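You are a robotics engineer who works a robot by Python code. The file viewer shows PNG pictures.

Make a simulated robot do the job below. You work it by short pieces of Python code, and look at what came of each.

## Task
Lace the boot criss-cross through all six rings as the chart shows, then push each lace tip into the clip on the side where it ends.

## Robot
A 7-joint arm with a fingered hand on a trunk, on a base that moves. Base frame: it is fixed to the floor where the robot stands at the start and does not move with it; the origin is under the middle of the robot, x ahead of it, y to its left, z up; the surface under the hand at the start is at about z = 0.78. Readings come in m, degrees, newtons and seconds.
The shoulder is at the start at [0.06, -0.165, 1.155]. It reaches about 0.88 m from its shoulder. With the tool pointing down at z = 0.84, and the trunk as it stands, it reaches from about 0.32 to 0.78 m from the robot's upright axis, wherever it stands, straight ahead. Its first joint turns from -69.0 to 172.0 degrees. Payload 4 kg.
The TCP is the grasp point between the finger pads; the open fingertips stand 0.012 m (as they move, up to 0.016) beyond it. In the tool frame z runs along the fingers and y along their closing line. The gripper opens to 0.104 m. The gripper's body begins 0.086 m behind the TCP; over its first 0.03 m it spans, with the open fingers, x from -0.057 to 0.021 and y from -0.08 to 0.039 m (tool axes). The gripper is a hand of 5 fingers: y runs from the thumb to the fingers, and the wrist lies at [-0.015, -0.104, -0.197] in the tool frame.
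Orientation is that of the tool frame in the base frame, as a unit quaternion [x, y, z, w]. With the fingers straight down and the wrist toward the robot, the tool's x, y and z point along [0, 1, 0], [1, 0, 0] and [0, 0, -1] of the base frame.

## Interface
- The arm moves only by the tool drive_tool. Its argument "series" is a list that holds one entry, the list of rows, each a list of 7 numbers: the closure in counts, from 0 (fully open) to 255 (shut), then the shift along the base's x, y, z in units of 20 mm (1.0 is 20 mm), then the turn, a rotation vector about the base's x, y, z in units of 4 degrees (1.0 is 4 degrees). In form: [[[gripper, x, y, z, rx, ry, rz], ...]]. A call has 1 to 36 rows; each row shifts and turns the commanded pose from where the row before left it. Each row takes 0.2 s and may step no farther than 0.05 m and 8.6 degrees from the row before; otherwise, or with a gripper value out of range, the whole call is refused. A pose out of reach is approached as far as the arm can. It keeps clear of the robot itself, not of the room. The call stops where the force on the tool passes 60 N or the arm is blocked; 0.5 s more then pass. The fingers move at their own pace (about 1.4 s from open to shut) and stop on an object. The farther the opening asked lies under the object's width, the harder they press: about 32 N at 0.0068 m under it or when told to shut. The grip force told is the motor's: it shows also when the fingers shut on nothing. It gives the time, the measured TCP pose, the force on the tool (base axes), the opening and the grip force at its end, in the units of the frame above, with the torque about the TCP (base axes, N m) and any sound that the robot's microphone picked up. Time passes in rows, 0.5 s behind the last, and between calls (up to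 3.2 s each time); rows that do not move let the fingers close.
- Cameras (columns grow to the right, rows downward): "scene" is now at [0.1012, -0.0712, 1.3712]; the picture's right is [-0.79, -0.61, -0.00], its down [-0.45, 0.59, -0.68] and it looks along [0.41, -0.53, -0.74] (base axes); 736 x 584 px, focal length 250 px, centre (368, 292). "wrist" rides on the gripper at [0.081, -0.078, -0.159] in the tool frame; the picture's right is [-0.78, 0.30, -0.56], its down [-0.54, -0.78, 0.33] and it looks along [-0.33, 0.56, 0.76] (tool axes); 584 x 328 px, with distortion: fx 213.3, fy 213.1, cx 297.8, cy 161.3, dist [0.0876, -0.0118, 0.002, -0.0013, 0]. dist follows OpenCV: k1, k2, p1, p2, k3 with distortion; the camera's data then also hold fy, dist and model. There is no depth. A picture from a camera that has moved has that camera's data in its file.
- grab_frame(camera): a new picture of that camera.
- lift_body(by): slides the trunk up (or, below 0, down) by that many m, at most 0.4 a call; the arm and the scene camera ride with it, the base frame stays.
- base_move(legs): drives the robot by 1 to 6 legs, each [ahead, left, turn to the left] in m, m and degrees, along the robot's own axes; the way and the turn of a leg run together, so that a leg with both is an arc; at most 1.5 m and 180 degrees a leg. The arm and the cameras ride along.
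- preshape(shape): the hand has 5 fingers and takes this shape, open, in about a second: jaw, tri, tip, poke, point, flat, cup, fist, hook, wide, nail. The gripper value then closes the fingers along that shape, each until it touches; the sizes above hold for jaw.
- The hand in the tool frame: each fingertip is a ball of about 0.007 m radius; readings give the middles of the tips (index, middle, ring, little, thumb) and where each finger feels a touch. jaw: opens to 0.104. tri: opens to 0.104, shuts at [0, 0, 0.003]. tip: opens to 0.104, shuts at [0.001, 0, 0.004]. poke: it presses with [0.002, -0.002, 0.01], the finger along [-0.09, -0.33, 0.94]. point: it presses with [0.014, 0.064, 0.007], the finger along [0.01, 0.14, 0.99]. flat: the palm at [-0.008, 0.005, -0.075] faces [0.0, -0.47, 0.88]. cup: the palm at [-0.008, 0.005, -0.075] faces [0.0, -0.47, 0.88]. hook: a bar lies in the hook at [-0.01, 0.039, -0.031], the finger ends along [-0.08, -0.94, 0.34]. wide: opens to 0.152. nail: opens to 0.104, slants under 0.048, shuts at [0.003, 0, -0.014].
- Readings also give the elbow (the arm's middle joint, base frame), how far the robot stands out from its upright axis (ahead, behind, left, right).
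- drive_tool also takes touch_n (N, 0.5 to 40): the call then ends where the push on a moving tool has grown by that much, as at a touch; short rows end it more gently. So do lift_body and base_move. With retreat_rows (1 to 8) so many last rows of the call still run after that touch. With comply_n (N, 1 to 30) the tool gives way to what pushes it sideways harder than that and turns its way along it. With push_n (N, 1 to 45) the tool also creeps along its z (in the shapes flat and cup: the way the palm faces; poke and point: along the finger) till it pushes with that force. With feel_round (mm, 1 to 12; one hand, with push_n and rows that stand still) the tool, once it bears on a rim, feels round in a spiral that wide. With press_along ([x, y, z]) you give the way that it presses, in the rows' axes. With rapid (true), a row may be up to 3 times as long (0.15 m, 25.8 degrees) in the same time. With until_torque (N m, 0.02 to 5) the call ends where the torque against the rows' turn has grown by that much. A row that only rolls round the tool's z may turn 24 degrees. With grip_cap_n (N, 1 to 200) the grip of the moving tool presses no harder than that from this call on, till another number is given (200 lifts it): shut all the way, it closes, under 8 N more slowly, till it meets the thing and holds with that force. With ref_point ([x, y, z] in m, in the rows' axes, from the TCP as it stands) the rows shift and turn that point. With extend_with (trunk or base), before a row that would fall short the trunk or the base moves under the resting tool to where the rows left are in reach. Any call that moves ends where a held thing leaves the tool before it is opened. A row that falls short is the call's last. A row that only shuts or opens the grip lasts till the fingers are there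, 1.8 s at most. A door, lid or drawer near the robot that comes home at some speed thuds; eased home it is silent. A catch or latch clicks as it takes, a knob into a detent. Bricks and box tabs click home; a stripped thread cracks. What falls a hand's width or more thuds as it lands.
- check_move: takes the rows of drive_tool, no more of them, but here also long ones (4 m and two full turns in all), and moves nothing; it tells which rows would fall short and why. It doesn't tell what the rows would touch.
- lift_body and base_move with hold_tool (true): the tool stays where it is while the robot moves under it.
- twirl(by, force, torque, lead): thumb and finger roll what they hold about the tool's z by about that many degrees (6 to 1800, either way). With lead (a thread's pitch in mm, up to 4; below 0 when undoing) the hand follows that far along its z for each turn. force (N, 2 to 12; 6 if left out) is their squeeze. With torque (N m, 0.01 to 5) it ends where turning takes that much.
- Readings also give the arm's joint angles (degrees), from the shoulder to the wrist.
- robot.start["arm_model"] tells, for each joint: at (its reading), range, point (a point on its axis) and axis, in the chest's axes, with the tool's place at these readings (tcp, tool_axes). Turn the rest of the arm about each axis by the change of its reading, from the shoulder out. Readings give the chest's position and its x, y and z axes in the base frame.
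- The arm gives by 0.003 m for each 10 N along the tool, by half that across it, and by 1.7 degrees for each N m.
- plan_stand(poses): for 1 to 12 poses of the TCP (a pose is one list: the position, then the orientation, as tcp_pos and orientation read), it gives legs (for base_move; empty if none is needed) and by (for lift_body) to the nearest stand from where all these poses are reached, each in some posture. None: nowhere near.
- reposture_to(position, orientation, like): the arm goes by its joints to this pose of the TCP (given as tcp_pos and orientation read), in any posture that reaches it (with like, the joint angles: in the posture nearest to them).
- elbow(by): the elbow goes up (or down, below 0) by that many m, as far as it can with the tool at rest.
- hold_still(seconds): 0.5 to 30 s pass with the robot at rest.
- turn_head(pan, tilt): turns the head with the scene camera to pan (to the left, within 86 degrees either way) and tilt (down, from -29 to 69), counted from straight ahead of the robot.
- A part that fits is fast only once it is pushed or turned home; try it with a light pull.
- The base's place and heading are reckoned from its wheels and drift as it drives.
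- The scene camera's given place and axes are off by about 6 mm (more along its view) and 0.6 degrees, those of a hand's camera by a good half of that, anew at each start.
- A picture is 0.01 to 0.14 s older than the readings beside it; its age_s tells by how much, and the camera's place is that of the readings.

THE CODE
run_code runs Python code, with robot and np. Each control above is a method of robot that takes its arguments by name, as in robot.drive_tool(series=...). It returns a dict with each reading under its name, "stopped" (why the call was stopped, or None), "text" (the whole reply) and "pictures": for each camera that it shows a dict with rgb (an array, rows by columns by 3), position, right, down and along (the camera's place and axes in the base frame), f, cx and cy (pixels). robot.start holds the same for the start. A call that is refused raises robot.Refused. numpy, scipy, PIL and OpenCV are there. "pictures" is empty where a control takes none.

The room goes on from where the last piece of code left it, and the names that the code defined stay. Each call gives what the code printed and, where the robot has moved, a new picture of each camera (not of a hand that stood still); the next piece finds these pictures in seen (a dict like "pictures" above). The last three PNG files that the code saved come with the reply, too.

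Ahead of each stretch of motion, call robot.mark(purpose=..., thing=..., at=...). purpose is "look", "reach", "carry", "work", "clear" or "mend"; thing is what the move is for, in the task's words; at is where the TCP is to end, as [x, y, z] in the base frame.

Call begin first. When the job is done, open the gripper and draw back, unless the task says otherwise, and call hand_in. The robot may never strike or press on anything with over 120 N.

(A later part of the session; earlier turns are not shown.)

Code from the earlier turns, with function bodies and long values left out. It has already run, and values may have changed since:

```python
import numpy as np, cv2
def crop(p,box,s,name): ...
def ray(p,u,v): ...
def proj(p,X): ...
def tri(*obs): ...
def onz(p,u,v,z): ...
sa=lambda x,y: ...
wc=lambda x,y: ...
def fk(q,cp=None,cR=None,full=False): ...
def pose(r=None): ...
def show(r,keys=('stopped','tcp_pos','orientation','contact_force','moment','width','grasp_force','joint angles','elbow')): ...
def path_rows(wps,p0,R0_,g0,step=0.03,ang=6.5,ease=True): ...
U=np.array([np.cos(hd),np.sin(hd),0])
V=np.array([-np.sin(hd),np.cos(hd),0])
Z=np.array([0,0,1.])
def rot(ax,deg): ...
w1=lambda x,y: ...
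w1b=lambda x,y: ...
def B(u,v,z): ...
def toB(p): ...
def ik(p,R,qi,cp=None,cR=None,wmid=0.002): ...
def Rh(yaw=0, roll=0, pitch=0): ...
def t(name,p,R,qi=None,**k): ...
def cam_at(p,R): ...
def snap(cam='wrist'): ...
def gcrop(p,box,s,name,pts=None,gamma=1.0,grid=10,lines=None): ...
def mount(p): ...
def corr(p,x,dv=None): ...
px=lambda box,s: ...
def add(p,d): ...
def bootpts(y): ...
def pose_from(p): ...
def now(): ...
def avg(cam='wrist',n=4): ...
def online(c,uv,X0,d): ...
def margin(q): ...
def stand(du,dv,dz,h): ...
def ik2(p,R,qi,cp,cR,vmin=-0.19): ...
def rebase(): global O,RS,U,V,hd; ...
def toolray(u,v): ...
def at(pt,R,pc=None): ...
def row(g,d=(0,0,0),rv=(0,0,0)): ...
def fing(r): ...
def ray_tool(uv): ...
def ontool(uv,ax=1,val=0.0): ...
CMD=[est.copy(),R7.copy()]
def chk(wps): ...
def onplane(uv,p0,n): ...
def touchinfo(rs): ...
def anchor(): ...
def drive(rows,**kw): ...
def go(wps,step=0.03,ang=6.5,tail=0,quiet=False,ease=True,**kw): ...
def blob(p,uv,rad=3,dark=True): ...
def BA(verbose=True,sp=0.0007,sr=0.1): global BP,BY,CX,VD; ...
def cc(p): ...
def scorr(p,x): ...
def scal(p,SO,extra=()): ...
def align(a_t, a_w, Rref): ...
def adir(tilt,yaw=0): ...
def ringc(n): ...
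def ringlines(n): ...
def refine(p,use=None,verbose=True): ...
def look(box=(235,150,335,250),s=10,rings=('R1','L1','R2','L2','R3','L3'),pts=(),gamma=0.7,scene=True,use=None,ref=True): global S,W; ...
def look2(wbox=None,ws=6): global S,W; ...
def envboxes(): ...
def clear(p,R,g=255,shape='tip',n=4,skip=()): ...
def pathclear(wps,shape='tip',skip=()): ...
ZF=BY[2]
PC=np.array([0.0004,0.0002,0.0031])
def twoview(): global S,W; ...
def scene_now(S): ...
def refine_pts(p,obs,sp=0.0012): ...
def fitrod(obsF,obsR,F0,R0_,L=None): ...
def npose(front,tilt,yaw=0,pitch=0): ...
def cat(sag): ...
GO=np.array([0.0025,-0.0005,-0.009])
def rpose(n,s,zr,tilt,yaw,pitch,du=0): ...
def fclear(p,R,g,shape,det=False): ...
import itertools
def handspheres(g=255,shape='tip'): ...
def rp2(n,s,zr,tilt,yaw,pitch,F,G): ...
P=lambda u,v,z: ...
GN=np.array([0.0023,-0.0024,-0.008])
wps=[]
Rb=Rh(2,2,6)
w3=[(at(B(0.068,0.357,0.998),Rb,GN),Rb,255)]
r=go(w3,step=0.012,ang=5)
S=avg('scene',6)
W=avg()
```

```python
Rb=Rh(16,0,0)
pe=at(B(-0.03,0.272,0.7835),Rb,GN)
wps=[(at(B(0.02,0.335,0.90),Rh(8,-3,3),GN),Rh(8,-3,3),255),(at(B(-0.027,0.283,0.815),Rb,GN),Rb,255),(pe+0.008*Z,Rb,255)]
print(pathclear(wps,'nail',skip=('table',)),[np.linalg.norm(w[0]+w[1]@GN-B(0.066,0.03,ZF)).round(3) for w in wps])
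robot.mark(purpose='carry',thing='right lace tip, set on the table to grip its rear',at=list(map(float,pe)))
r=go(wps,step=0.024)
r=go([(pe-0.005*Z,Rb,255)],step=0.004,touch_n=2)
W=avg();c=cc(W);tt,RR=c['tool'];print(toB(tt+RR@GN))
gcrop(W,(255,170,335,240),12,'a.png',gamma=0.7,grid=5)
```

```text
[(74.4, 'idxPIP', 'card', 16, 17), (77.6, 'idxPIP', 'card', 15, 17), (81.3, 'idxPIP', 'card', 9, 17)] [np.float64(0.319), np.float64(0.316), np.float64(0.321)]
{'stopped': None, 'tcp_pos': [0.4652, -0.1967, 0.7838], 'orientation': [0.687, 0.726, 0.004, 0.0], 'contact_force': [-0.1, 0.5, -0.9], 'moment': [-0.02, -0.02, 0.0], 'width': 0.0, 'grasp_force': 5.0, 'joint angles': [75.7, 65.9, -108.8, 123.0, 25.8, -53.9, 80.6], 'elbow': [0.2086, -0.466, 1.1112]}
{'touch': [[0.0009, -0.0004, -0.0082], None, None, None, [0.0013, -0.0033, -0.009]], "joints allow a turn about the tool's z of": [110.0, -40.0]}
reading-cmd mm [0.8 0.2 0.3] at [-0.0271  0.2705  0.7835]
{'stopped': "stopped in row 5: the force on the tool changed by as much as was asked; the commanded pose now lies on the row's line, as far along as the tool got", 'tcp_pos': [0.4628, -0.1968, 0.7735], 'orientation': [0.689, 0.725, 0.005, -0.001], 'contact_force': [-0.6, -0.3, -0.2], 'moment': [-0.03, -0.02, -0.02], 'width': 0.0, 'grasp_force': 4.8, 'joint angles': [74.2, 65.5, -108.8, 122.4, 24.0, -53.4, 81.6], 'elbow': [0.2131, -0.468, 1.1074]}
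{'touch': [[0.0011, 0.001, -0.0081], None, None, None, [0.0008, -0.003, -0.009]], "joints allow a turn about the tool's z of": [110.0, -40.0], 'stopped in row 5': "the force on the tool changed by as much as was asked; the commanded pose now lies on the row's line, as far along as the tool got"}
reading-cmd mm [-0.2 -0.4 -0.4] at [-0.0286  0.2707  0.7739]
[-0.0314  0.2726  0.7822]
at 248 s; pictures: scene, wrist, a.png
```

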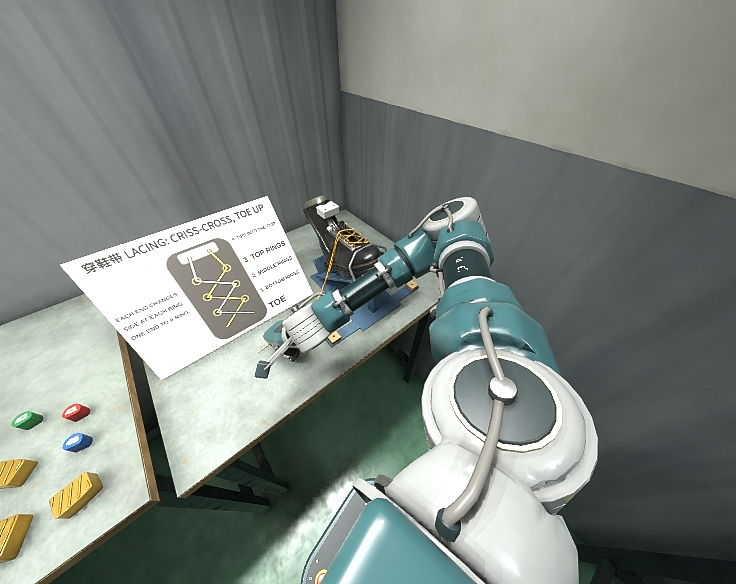

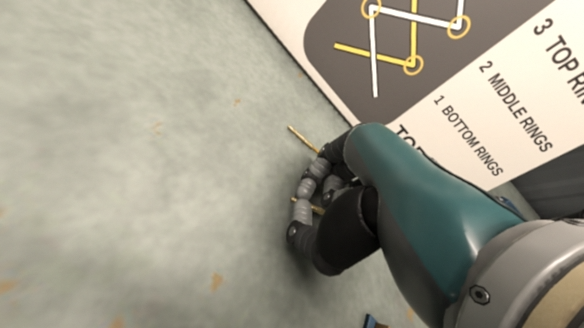

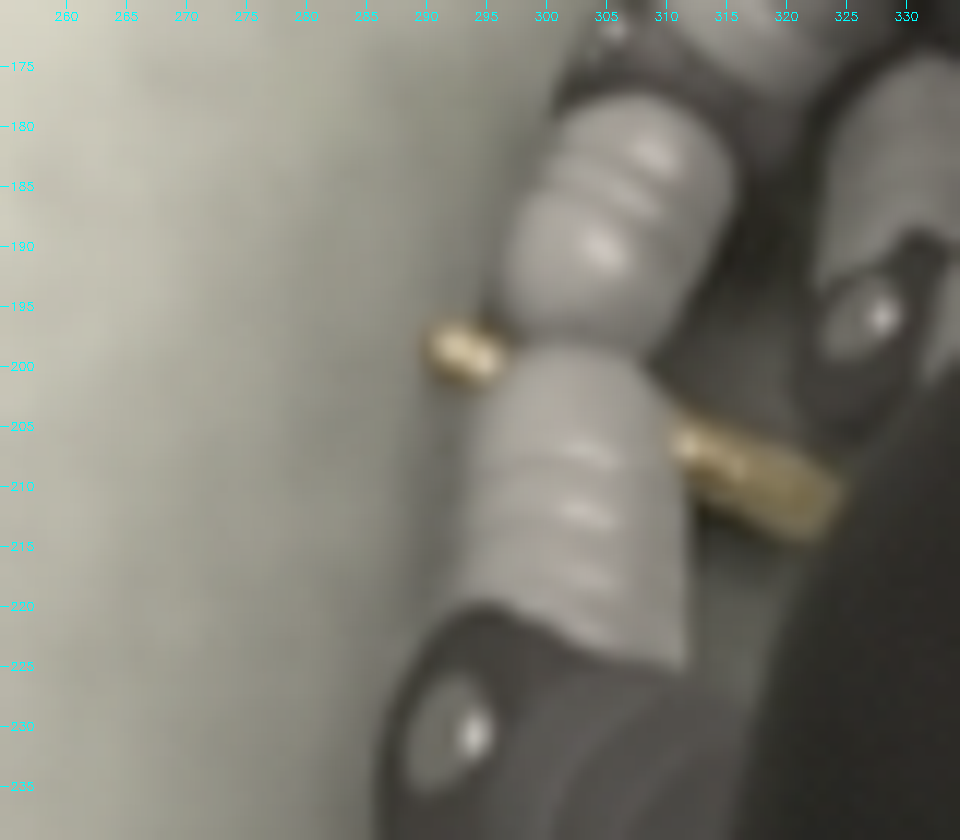

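```python
f=ontool((289.8,197.8),2,-0.009);m=ontool((321,211.3),2,-0.009);a_t=(f-m)/np.linalg.norm(f-m);print(f,a_t)
tgt=f-0.0318*a_t;d=CMD[1]@((tgt-GO)*[1,1,0]);print(d)
robot.mark(purpose='reach',thing='right lace tip, rear end',at=list(map(float,CMD[0]+d)))
drive([[227,0,0,0,0,0,0]])
r=go([(CMD[0]+0.0015*Z+0.15*d,CMD[1],227),(CMD[0]+0.0015*Z+d,CMD[1],227)],step=0.009)
W=avg();c=cc(W);tt,RR=c['tool']
gcrop(W,(245,160,335,250),11,'a.png',gamma=0.8,grid=5,pts=proj(c,np.array([tt+RR@(GO+[0,0,0.0015]),tt+RR@(GO+[0.0318,0,0.0015])])))
```

```text
[ 0.0117 -0.0032 -0.009 ] [ 0.9909 -0.1347  0.    ]
[ 0.0027 -0.0221 -0.0001]
{'stopped': None, 'tcp_pos': [0.4662, -0.2199, 0.7768], 'orientation': [0.689, 0.725, 0.004, -0.001], 'contact_force': [0.2, 0.1, 0.7], 'moment': [0.02, 0.02, -0.01], 'width': 0.011, 'grasp_force': 0.0, 'joint angles': [74.7, 68.5, -108.7, 121.1, 25.8, -50.0, 78.3], 'elbow': [0.1942, -0.4731, 1.1143]}
{"joints allow a turn about the tool's z of": [120.0, -30.0]}
reading-cmd mm [ 0.5 -1.4  1.6] at [-0.0211  0.2497  0.7752]
at 250 s; pictures: scene, wrist, a.png
```

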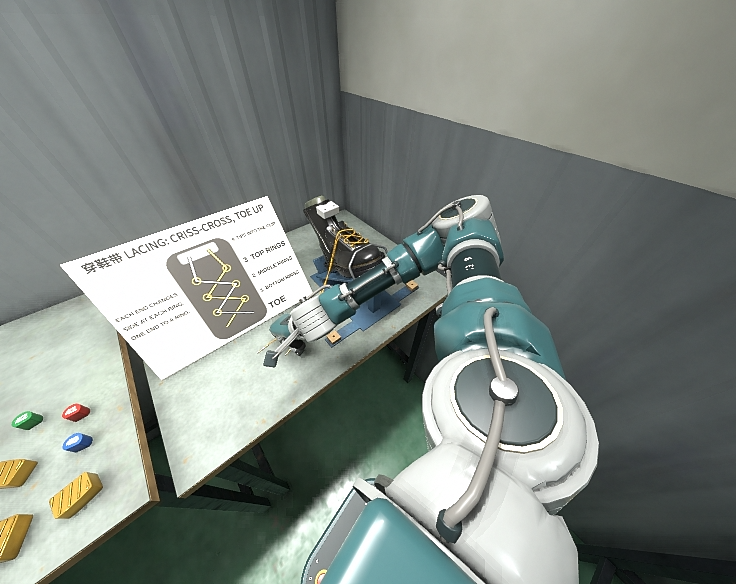

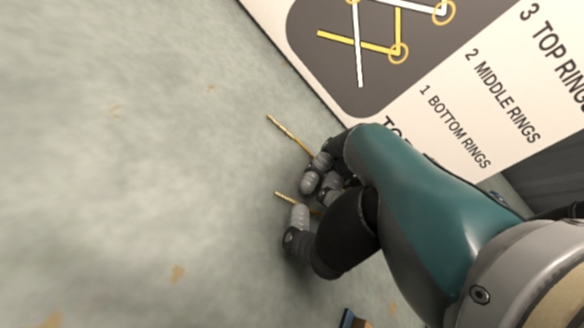

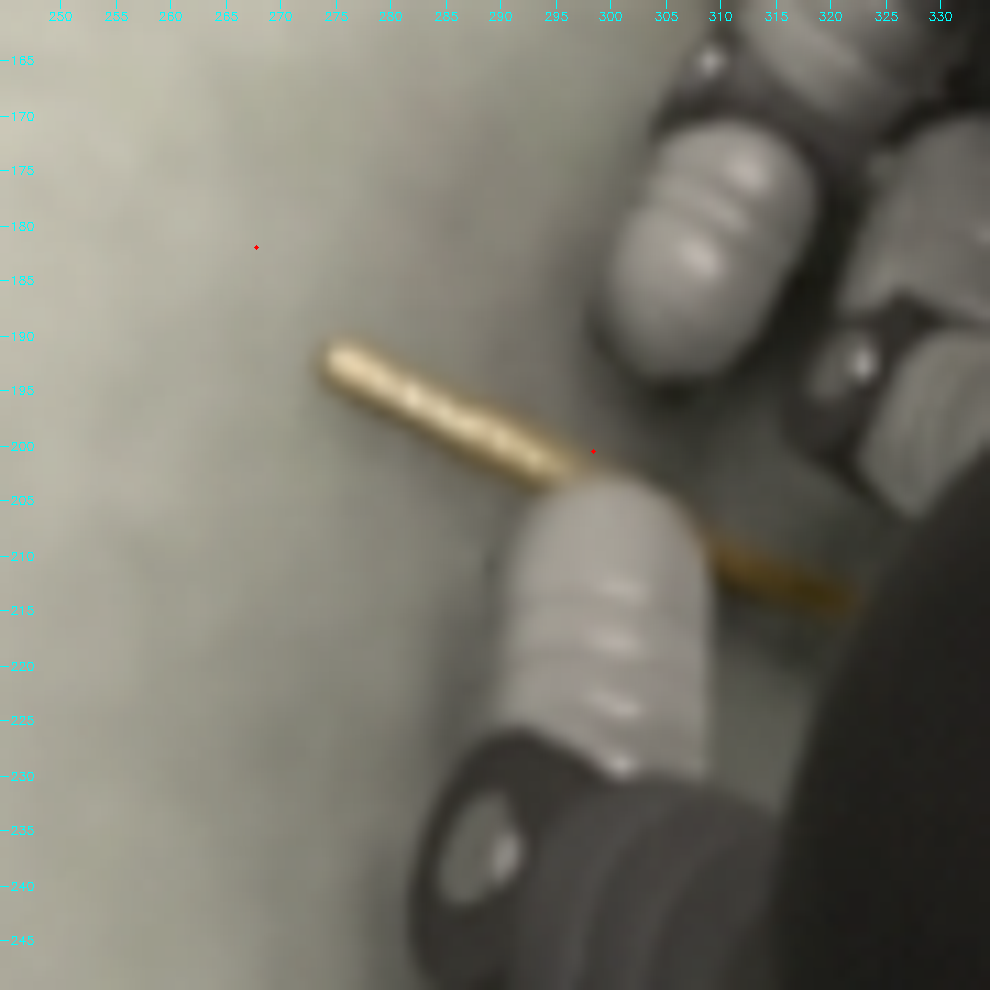

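```python
f=ontool((273.7,191.2),2,-0.006);m=ontool((293,201.3),2,-0.006);a_t=(f-m)/np.linalg.norm(f-m);print(f,a_t)
tgt=f-0.0318*a_t;d=CMD[1]@((tgt-GO)*[1,1,0]);print(tgt,d)
Rn=rot(Z,4)@CMD[1];g0=CMD[0]+CMD[1]@GO
r=go([(at(g0+0.8*d,Rn,GO),Rn,227),(at(g0+d-0.001*Z,Rn,GO),Rn,227)],step=0.005)
W=avg();c=cc(W);tt,RR=c['tool']
gcrop(W,(245,160,335,250),11,'a.png',gamma=0.8,grid=5,pts=proj(c,np.array([tt+RR@(GO+[0,0,0.0015]),tt+RR@(GO+[0.0318,0,0.0015])])))
```

```text
[ 0.026  -0.0041 -0.006 ] [ 0.9984 -0.057   0.    ]
[-0.0058 -0.0023 -0.006 ] [-0.0014 -0.0083 -0.0001]
{'stopped': None, 'tcp_pos': [0.4654, -0.2276, 0.7741], 'orientation': [0.662, 0.75, 0.004, -0.002], 'contact_force': [-0.5, 0.5, 0.4], 'moment': [0.03, -0.02, -0.04], 'width': 0.011, 'grasp_force': 0.0, 'joint angles': [75.3, 70.4, -109.5, 120.2, 27.5, -45.1, 72.8], 'elbow': [0.1882, -0.4809, 1.1152]}
{"joints allow a turn about the tool's z of": [120.0, -30.0]}
reading-cmd mm [ 0.9 -0.8 -0.1] at [-0.0204  0.2413  0.7742]
at 251 s; pictures: scene, wrist, a.png
```

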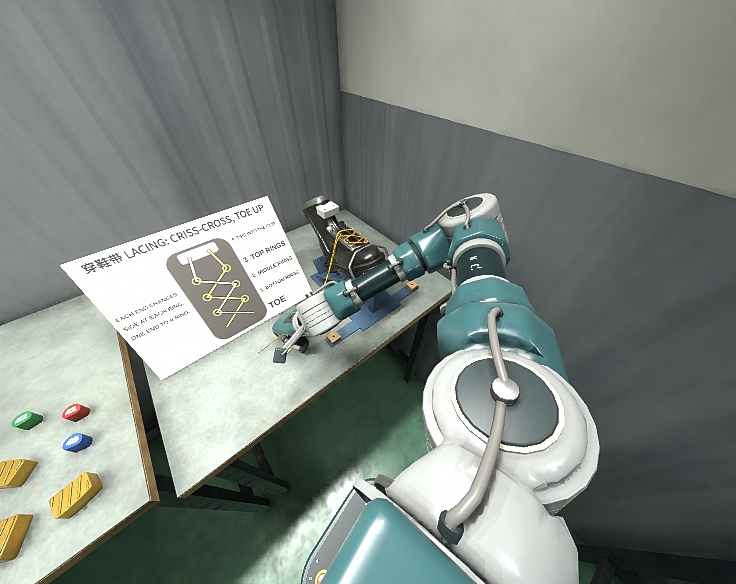

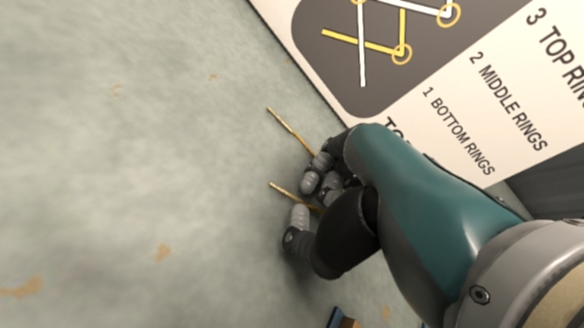

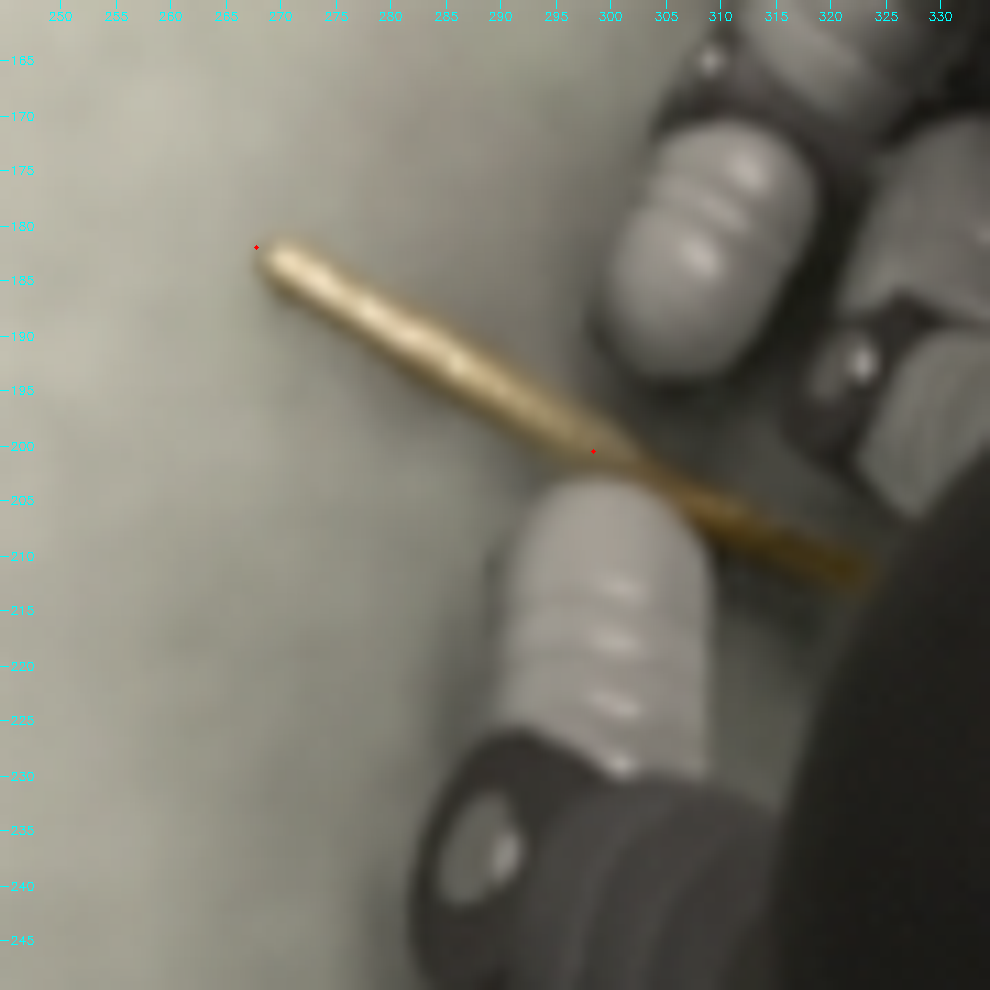

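```python
d=-0.0008*CMD[1][:,0]/0.02
r=drive([[227]+list(d+[0,0,-0.04])+[0,0,0],[227,0,0,0,0,0,0],[227,0,0,0,0,0,0]]+[[255,0,0,0,0,0,0]]*3,push_n=3,grip_cap_n=5)
print(r['tcp_pos'],r['contact_force'],r.get('touch'),r['fingertips'][0],r['fingertips'][4],r['width'],r['grasp_force'])
robot.mark(purpose='carry',thing='right lace tip, to top left ring',at=list(map(float,B(0.087,-0.014,0.99))))
p0=CMD[0].copy();R0n=CMD[1].copy()
r=go([(p0+0.015*Z,R0n,255),(p0+0.04*Z-0.008*V+0.006*U,Rh(16,0,2),255)],step=0.008)
print(r.get('touch'),r['fingertips'][0],r['fingertips'][4])
W=avg();c=cc(W);tt,RR=c['tool']
gcrop(W,(255,165,335,235),12,'a.png',gamma=0.8,grid=5)
```

```text
[0.4675, -0.2282, 0.7722] [0.8, -0.3, 3.5] [[0.0032, 0.0049, -0.0079], None, None, None, [0.0021, -0.0035, -0.0101]] [0.0037, 0.0058, -0.0139] [0.0034, -0.0094, -0.0172] 0.0017 5.6
{'stopped': None, 'tcp_pos': [0.4697, -0.2366, 0.8098], 'orientation': [0.686, 0.728, 0.012, 0.011], 'contact_force': [0.3, -0.2, -0.8], 'moment': [0.0, 0.0, -0.04], 'width': 0.0013, 'grasp_force': 4.8, 'joint angles': [78.0, 73.5, -106.8, 123.9, 30.4, -49.7, 72.5], 'elbow': [0.1691, -0.4865, 1.1287]}
{'touch': [[0.0014, 0.0004, -0.0092], None, None, None, [0.0022, -0.0027, -0.0087]], "joints allow a turn about the tool's z of": [120.0, -30.0]}
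reading-cmd mm [-1.1 -0.1 -2.7] at [-0.0122  0.2332  0.8125]
[[0.0014, 0.0004, -0.0092], None, None, None, [0.0022, -0.0027, -0.0087]] [0.0037, 0.0058, -0.0139] [0.0034, -0.0094, -0.0172]
at 255 s; pictures: scene, wrist, a.png
```

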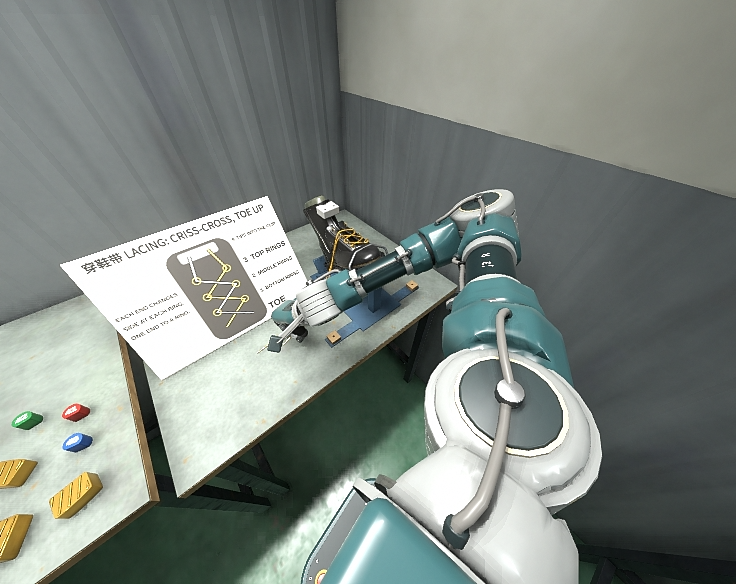

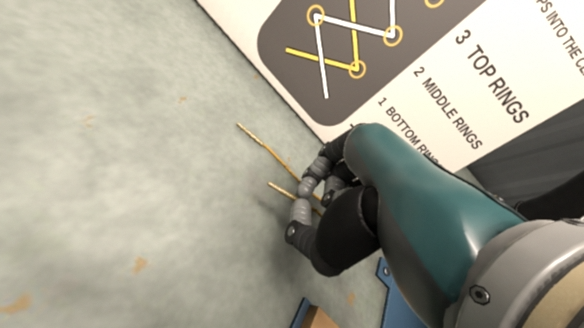

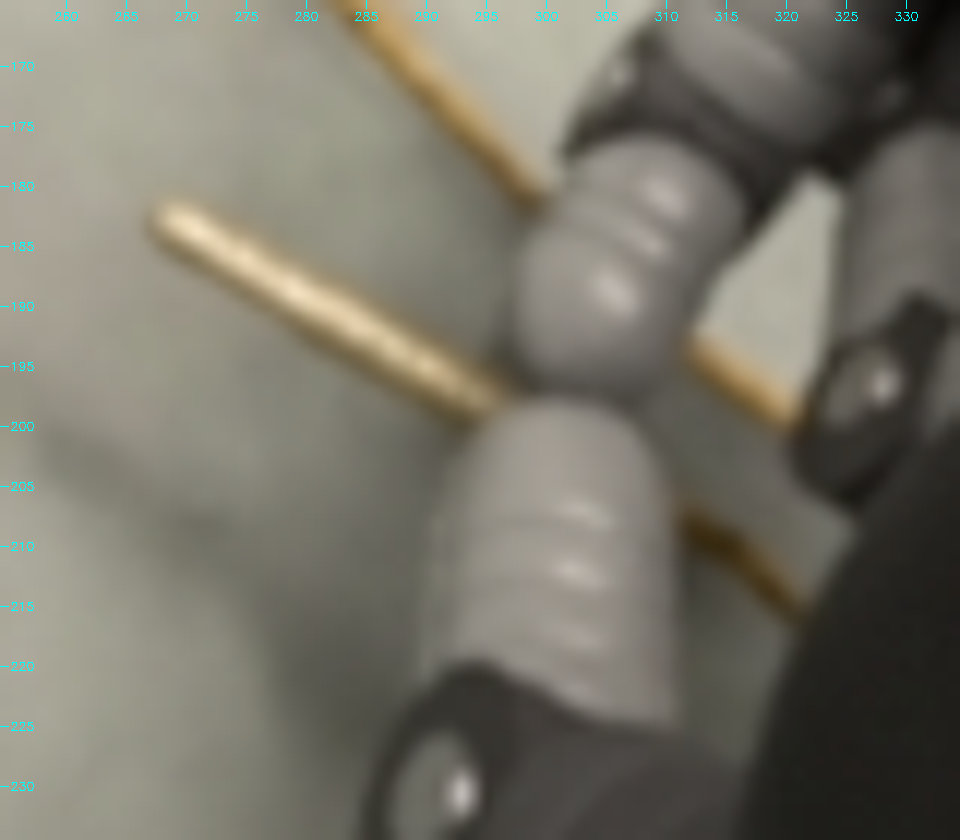

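```python
GN=np.array([0.0023,-0.0012,-0.009]);FN=ontool((267.2,182.3),2,-0.0085);print(FN)
EB=envboxes()+[('strands',(0.037,0.050),(0.004,0.03),(ZF,ZF+0.005)),('strands0',(0.0,0.07),(-0.03,0.03),(ZF-0.005,ZF+0.002))]
LO=np.array([[a[0] for a in e[1:]] for e in EB]);HI=np.array([[a[1] for a in e[1:]] for e in EB])
for s in (-0.006,0.0,0.008,0.014,0.018,0.021,0.023):
    best=[]
    for yw,pi,ti,zr in itertools.product(range(-10,21,5),range(18,38,2),(16,19,22,25),(0.0055,0.0065,0.0073)):
        if zr-np.sin(np.radians(ti))*min(s,0.0102/np.cos(np.radians(yw))/np.cos(np.radians(ti)))<0.0022: continue
        p,R=rp2('L3',s,zr,ti,yw,pi,FN,GN);best.append((fclear(p,R,255,'nail'),yw,pi,ti,zr))
    best.sort(reverse=True)
    for b in (best[0],[x for x in best if x[1]==5 and x[3]==22][0]):
        p,R=rp2('L3',s,b[4],b[3],b[1],b[2],FN,GN);print(s,b[1:],toB(p+R@FN)-[0,0,ZF],fclear(p,R,255,'nail',True)[:3])
```

```text
[ 0.0349 -0.0016 -0.0085]
-0.006 (-10, 26, 25, 0.0073) [0.0845 0.0144 0.0098] [(7.2, 'th3', 'R2'), (7.2, 'thIP', 'R2'), (7.2, 'th2', 'R2')]
-0.006 (5, 24, 22, 0.0073) [0.086  0.0143 0.0095] [(1.5, 'idx3', 'clip'), (1.7, 'thIP', 'R2'), (2.7, 'idxPIP', 'clip')]
0.0 (-10, 28, 25, 0.0073) [0.0855 0.0198 0.0073] [(6.9, 'idxPIP', 'clip'), (7.5, 'thIP', 'strands'), (8.2, 'nail', 'R2')]
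0.0 (5, 24, 22, 0.0073) [0.0855 0.0198 0.0073] [(1.0, 'idxPIP', 'clip'), (1.4, 'thIP', 'R2'), (1.9, 'idx3', 'clip')]
0.008 (0, 30, 25, 0.0073) [0.0855 0.027  0.0039] [(3.4, 'thIP', 'strands'), (4.3, 'idxPIP', 'clip'), (4.7, 'thIP', 'strands0')]
0.008 (5, 30, 22, 0.0073) [0.0848 0.0272 0.0043] [(2.3, 'thIP', 'R2'), (3.5, 'thIP', 'strands0'), (3.7, 'idxPIP', 'clip')]
0.014 (15, 30, 25, 0.0073) [0.0822 0.0321 0.0014] [(2.2, 'thIP', 'R2'), (2.2, 'thIP', 'strands0'), (3.7, 'idxPIP', 'clip')]
0.014 (5, 28, 22, 0.0073) [0.0843 0.0327 0.0021] [(0.4, 'thIP', 'strands'), (1.3, 'idxPIP', 'clip'), (2.5, 'thIP', 'strands0')]
0.018 (20, 26, 25, 0.0073) [ 0.0799  0.0351 -0.0003] [(2.8, 'thIP', 'strands0'), (3.1, 'idxPIP', 'clip'), (3.6, 'idx', 'L3')]
0.018 (5, 26, 22, 0.0073) [0.084  0.0364 0.0006] [(-0.8, 'thIP', 'strands'), (-0.7, 'idxPIP', 'clip'), (2.1, 'thIP', 'strands0')]
0.021 (20, 26, 25, 0.0073) [ 0.079   0.0377 -0.0016] [(1.0, 'idx', 'L3'), (1.1, 'thIP', 'strands'), (1.5, 'thIP', 'strands0')]
0.021 (5, 26, 22, 0.0073) [ 0.0838  0.0392 -0.0006] [(-2.0, 'thIP', 'strands'), (-0.7, 'idxPIP', 'clip'), (1.0, 'thIP', 'strands0')]
0.023 (10, 22, 25, 0.0073) [ 0.0818  0.0403 -0.0024] [(-0.4, 'idx', 'L3'), (0.1, 'thIP', 'strands'), (0.2, 'idxPIP', 'clip')]
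0.023 (5, 24, 22, 0.0073) [ 0.0836  0.041  -0.0013] [(-1.7, 'idxPIP', 'clip'), (-1.6, 'thIP', 'strands'), (-0.8, 'thIP', 'L2')]
at 255 s; pictures: none, as the robot has not moved
```

```python
def setenv(extra):
    global EB,LO,HI
    EB=envboxes()+extra;LO=np.array([[a[0] for a in e[1:]] for e in EB]);HI=np.array([[a[1] for a in e[1:]] for e in EB])
def search(pt,shape,pc,g,yws,ros,pis,n=4):
    res=[]
    for yw,ro,pi in itertools.product(yws,ros,pis):
        R=Rh(yw,ro,pi);res.append((fclear(at(pt,R,pc),R,g,shape),yw,ro,pi))
    res.sort(reverse=True)
    for b in res[:n]:
        R=Rh(*b[1:]);print('  ',shape,b[1:],fclear(at(pt,R,pc),R,g,shape,True)[:3])
setenv([])
for v in (0.033,0.036,0.039):
    print('outside L3',v)
    search(B(0.084,v,ZF+0.001),'nail',GO,234,range(-20,21,5),range(-30,11,5),range(0,31,5),2)
    search(B(0.084,v,ZF+0.001),'tip',PC,236,range(-20,21,5),range(-30,11,5),range(0,31,5),1)
for u in (0.082,0.086,0.090):
    print('gap R3',u)
    search(B(u,0,ZF+0.002),'nail',GO,234,range(-25,26,5),range(-30,31,5),range(0,36,5),1)
    search(B(u,0,ZF+0.002),'tip',PC,236,range(-25,26,5),range(-40,31,5),range(0,36,5),2)
```

```text
outside L3 0.033
   nail (-20, 5, 30) [(0.2, 'nail', 'flapL'), (0.4, 'nail', 'flapL'), (1.1, 'thumb', 'flapL')]
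   nail (-20, 5, 25) [(0.1, 'nail', 'flapL'), (0.3, 'nail', 'flapL'), (0.5, 'idxPIP', 'clip')]
   tip (-15, 10, 30) [(-1.0, 'inail', 'flapL'), (-0.7, 'thumb', 'flapL'), (-0.6, 'thumb2', 'flapL')]
outside L3 0.036
   nail (-20, -30, 15) [(2.2, 'nail', 'flapL'), (2.3, 'nail', 'flapL'), (3.3, 'idx', 'flapL')]
   nail (-20, -25, 20) [(2.0, 'nail', 'flapL'), (2.1, 'nail', 'flapL'), (3.7, 'nail', 'flapL')]
   tip (-5, 0, 10) [(-0.4, 'thumb', 'flapL'), (-0.2, 'inail', 'flapL'), (0.1, 'idxPIP', 'clip')]
outside L3 0.039
   nail (-20, -30, 25) [(4.5, 'nail', 'flapL'), (4.6, 'nail', 'flapL'), (5.5, 'nail', 'flapL')]
   nail (-20, -25, 30) [(4.3, 'nail', 'flapL'), (4.5, 'nail', 'flapL'), (5.2, 'nail', 'flapL')]
   tip (-5, 0, 15) [(2.6, 'thumb', 'flapL'), (2.7, 'inail', 'flapL'), (2.8, 'thumb2', 'flapL')]
gap R3 0.082
   nail (20, -30, 10) [(-1.4, 'idxPIP', 'clip'), (-0.3, 'nail', 'flapR'), (-0.2, 'nail', 'flapL')]
   tip (0, -5, 20) [(-0.0, 'thumb2', 'flapR'), (0.2, 'thumb2', 'flapL'), (0.2, 'thumb', 'flapR')]
   tip (0, 0, 20) [(-0.3, 'thumb2', 'flapR'), (0.4, 'thumb2', 'flapL'), (0.6, 'thumb', 'flapR')]
gap R3 0.086
   nail (20, -30, 15) [(-1.9, 'idxPIP', 'clip'), (-1.9, 'thIP', 'R2'), (-1.7, 'th2', 'flapR')]
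   tip (-5, 10, 20) [(-0.9, 'thumb2', 'flapL'), (-0.5, 'idxPIP', 'clip'), (-0.3, 'thumb', 'flapL')]
   tip (0, -15, 25) [(-1.0, 'tnail', 'flapR'), (-1.0, 'thumb2', 'flapR'), (-0.8, 'thumb2', 'flapL')]
gap R3 0.09
   nail (0, 5, 35) [(-3.4, 'thM', 'flapR'), (-3.0, 'thIP', 'flapR'), (-3.0, 'thIP', 'flapL')]
   tip (0, -10, 25) [(-1.1, 'idxPIP', 'clip'), (-1.1, 'thumb2', 'flapR'), (-0.7, 'thumb2', 'flapL')]
   tip (0, -5, 25) [(-1.2, 'thumb2', 'flapR'), (-0.9, 'idxPIP', 'clip'), (-0.6, 'thumb2', 'flapL')]
at 255 s; pictures: none, as the robot has not moved
```

```python
Ra=Rh(8,-2,8);Rb=Rh(0,-8,18);Rc=Rh(-6,-16,25)
p3,R3=rp2('L3',-0.012,0.0073,24,-8,26,FN,GN);p3=p3+0.018*Z-0.007*U
wps=[(at(B(0.04,0.18,0.93),Ra,GN),Ra,255),(at(B(0.078,0.11,1.025),Rb,GN),Rb,255),(at(B(0.077,0.04,1.04),Rc,GN),Rc,255),(p3,R3,255)]
print(pathclear(wps,'nail'),toB(p3+R3@GN))
r=go(wps,step=0.024,ang=5)
print(r.get('touch'))
c=look(box=(205,140,335,270),s=8)
tt,RR=c['tool'];print('front',toB(tt+RR@FN)-[0,0,ZF],'grip',toB(tt+RR@GN)-[0,0,ZF])
```

```text
[(22.1, 'nail', 'R2', 26, 27), (25.0, 'idxDIP', 'clip', 25, 27), (26.6, 'idxDIP', 'clip', 24, 27)] [ 0.0728 -0.0206  1.0231]
{'stopped': None, 'tcp_pos': [0.5004, -0.5101, 1.0171], 'orientation': [0.762, 0.578, -0.036, 0.29], 'contact_force': [-0.2, -0.4, -0.7], 'moment': [0.0, 0.03, -0.01], 'width': 0.0012, 'grasp_force': 4.7, 'joint angles': [87.7, 96.7, -90.0, 118.3, 27.4, -56.6, 49.6], 'elbow': [0.0432, -0.5023, 1.1602]}
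{'touch': [[0.0007, 0.001, -0.0089], None, None, None, [0.0016, -0.0028, -0.0086]], "joints allow a turn about the tool's z of": [120.0, -210.0]}
reading-cmd mm [-0.7 -0.8  0. ] at [ 0.0771 -0.0263  1.0171]
[[0.0007, 0.001, -0.0089], None, None, None, [0.0016, -0.0028, -0.0086]]
view shift uvz mm [-0.3  0.4 -0.5] holes 1
cam-cmd (u,v,z) mm [-0.7 -0.9 -1.8] pinch [ 0.0778 -0.0281  1.0127]
front [0.0763 0.008  0.0282] grip [ 0.0721 -0.0214  0.0417]
at 259 s; pictures: scene, wrist, a.png, c.png
```

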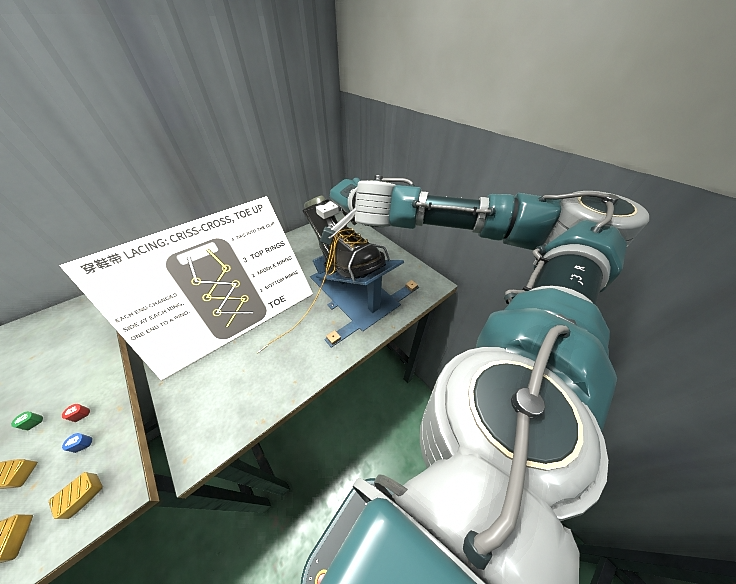

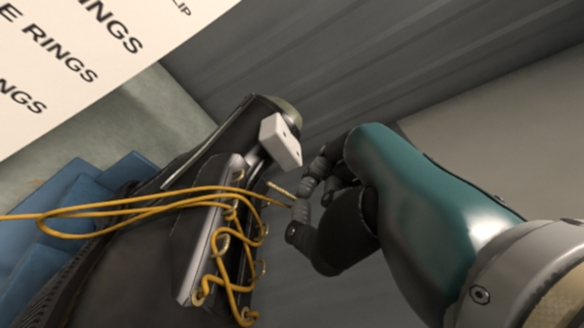

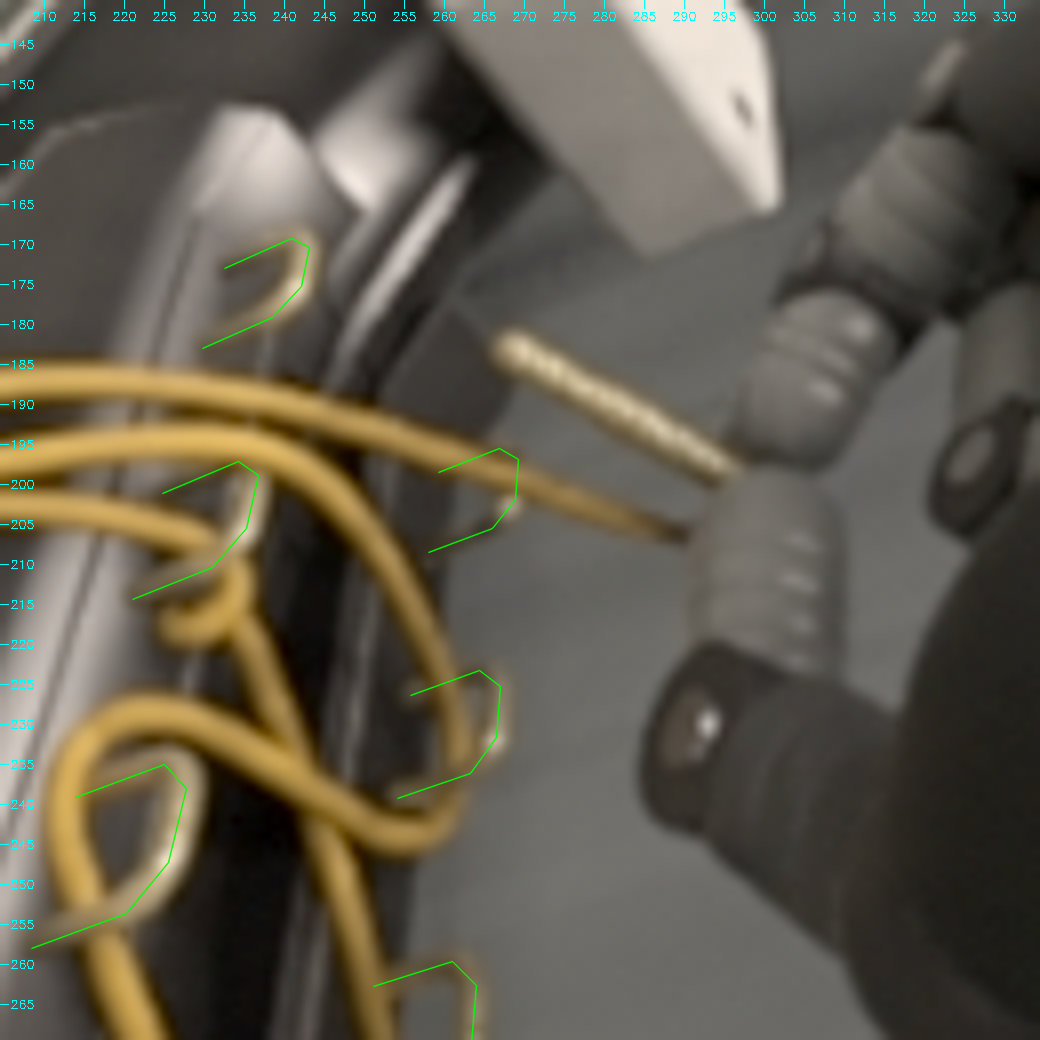

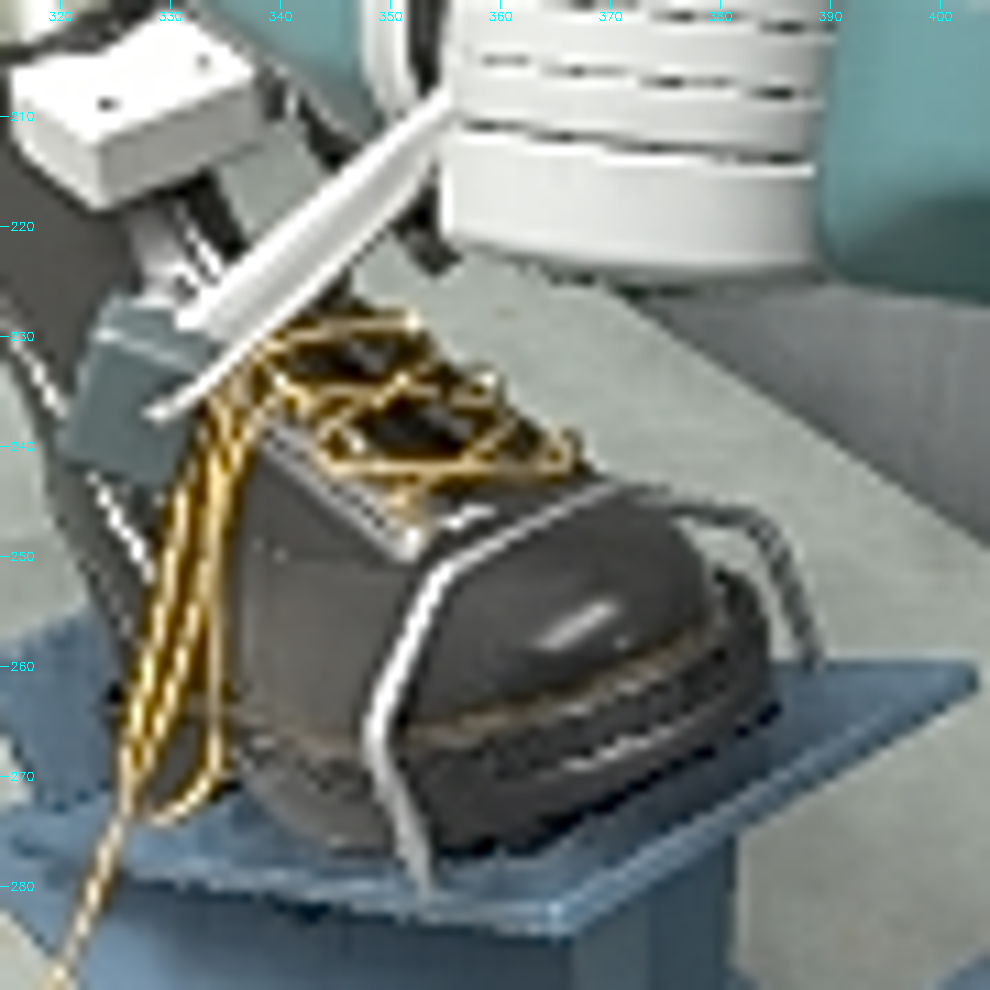

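```python
gcrop(W,(10,175,230,255),5,'a.png',gamma=1.0,grid=20)
gcrop(W,(20,195,130,250),10,'b.png',gamma=1.2,grid=10)
gcrop(S,(315,230,345,290),16,'c.png',gamma=1.0,grid=10)
```

```text
at 259 s; pictures: a.png, b.png, c.png
```

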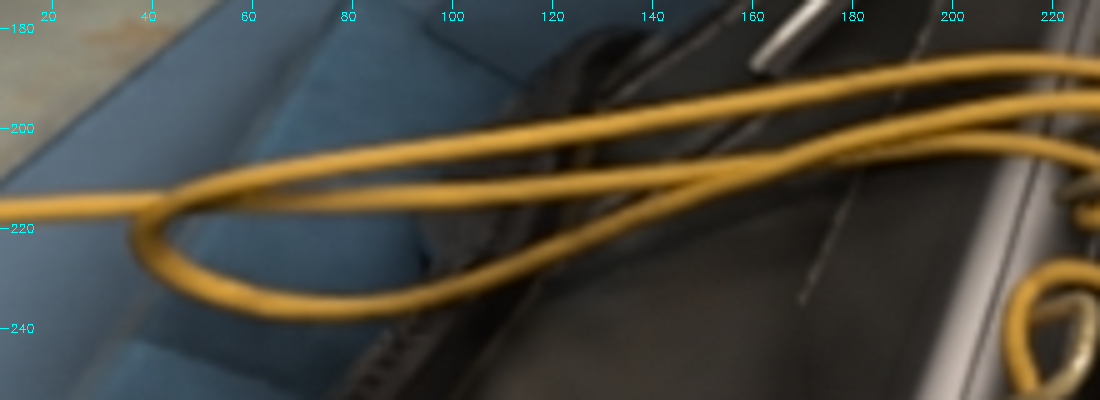

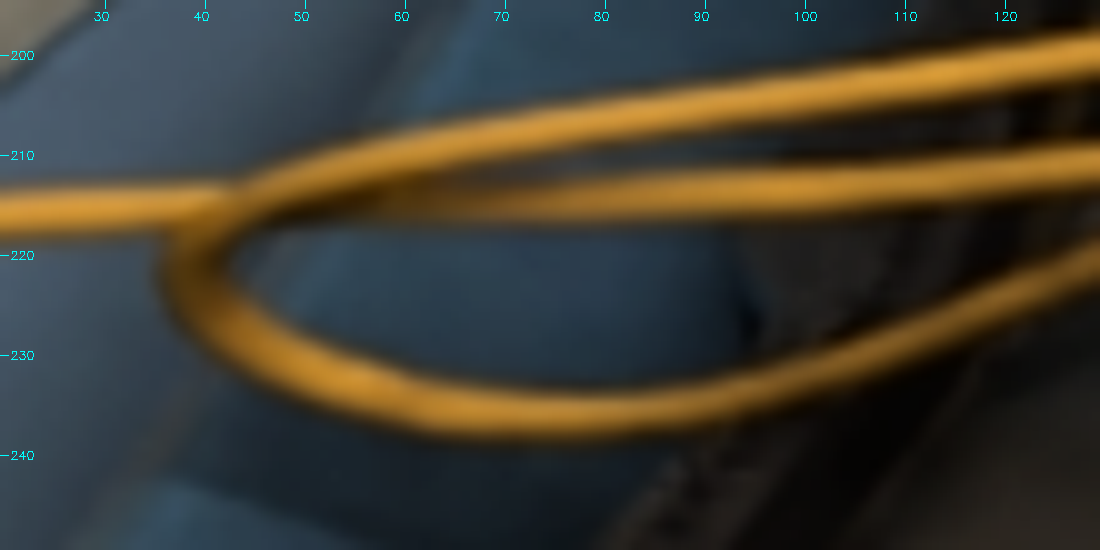

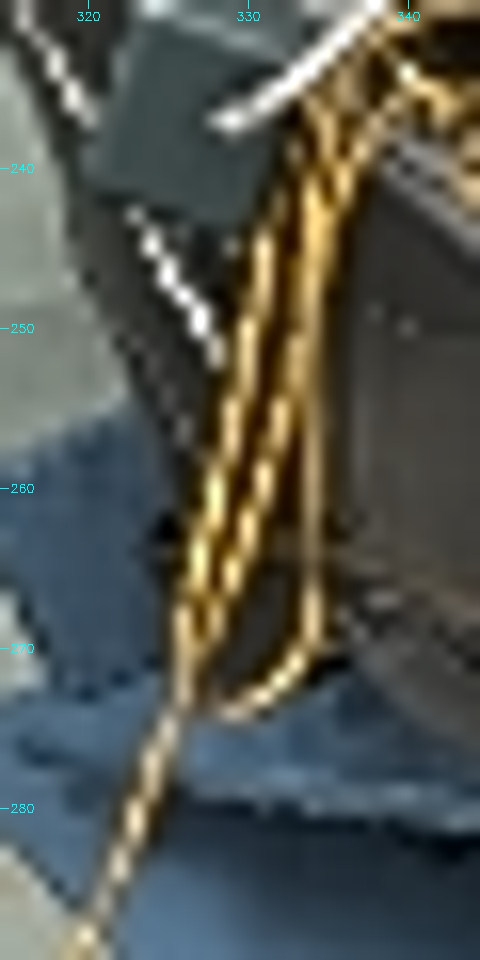

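```python
off=-0.0005*U-0.0005*V-0.0018*Z
pa,Ra=rp2('L3',-0.009,0.0073,24,-8,26,FN,GN);pb,Rb=rp2('L3',-0.005,0.0070,24,-8,27,FN,GN)
wps=[(pa+0.006*Z-0.004*U-off,Ra,255),(pb-off,Rb,255)]
print(pathclear(wps,'nail'))
robot.mark(purpose='work',thing='right lace tip, through top left ring',at=list(map(float,pb)))
r=go(wps,step=0.005)
print(r.get('touch'))
c=look(box=(240,150,330,240),s=11,scene=True)
tt,RR=c['tool'];print('front',toB(tt+RR@FN)-[0,0,ZF],'grip',toB(tt+RR@GN)-[0,0,ZF]);print(clear(tt,RR,255,'nail'))
```

```text
[(6.4, 'thIP', 'R2', 1, 2), (13.1, 'nail', 'R2', 0, 2)]
{'stopped': None, 'tcp_pos': [0.511, -0.5062, 0.9962], 'orientation': [0.758, 0.579, -0.031, 0.298], 'contact_force': [0.8, 0.0, 0.4], 'moment': [0.02, -0.04, 0.03], 'width': 0.0012, 'grasp_force': 4.9, 'joint angles': [85.6, 95.0, -92.2, 117.4, 22.0, -55.1, 54.9], 'elbow': [0.0488, -0.5055, 1.1579]}
{'touch': [[0.0008, 0.0014, -0.0089], None, None, None, [0.0021, -0.0037, -0.0093]], "joints allow a turn about the tool's z of": [120.0, -210.0]}
reading-cmd mm [ 0.1 -1.7 -1.6] at [ 0.0856 -0.0195  0.9978]
[[0.0008, 0.0014, -0.0089], None, None, None, [0.0021, -0.0037, -0.0093]]
view shift uvz mm [ 0.3  0.1 -0.4] holes 0
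cam-cmd (u,v,z) mm [-0.2 -0.  -2.5] pinch [ 0.0868 -0.0204  0.9927]
front [0.0852 0.0157 0.0081] grip [ 0.081  -0.0137  0.0216]
[(np.float64(4.7), 'thIP', 'R2'), (np.float64(5.2), 'th3', 'R2'), (np.float64(5.4), 'th2', 'R2'), (np.float64(6.5), 'idxPIP', 'clip')]
at 261 s; pictures: scene, wrist, a.png, c.png
```

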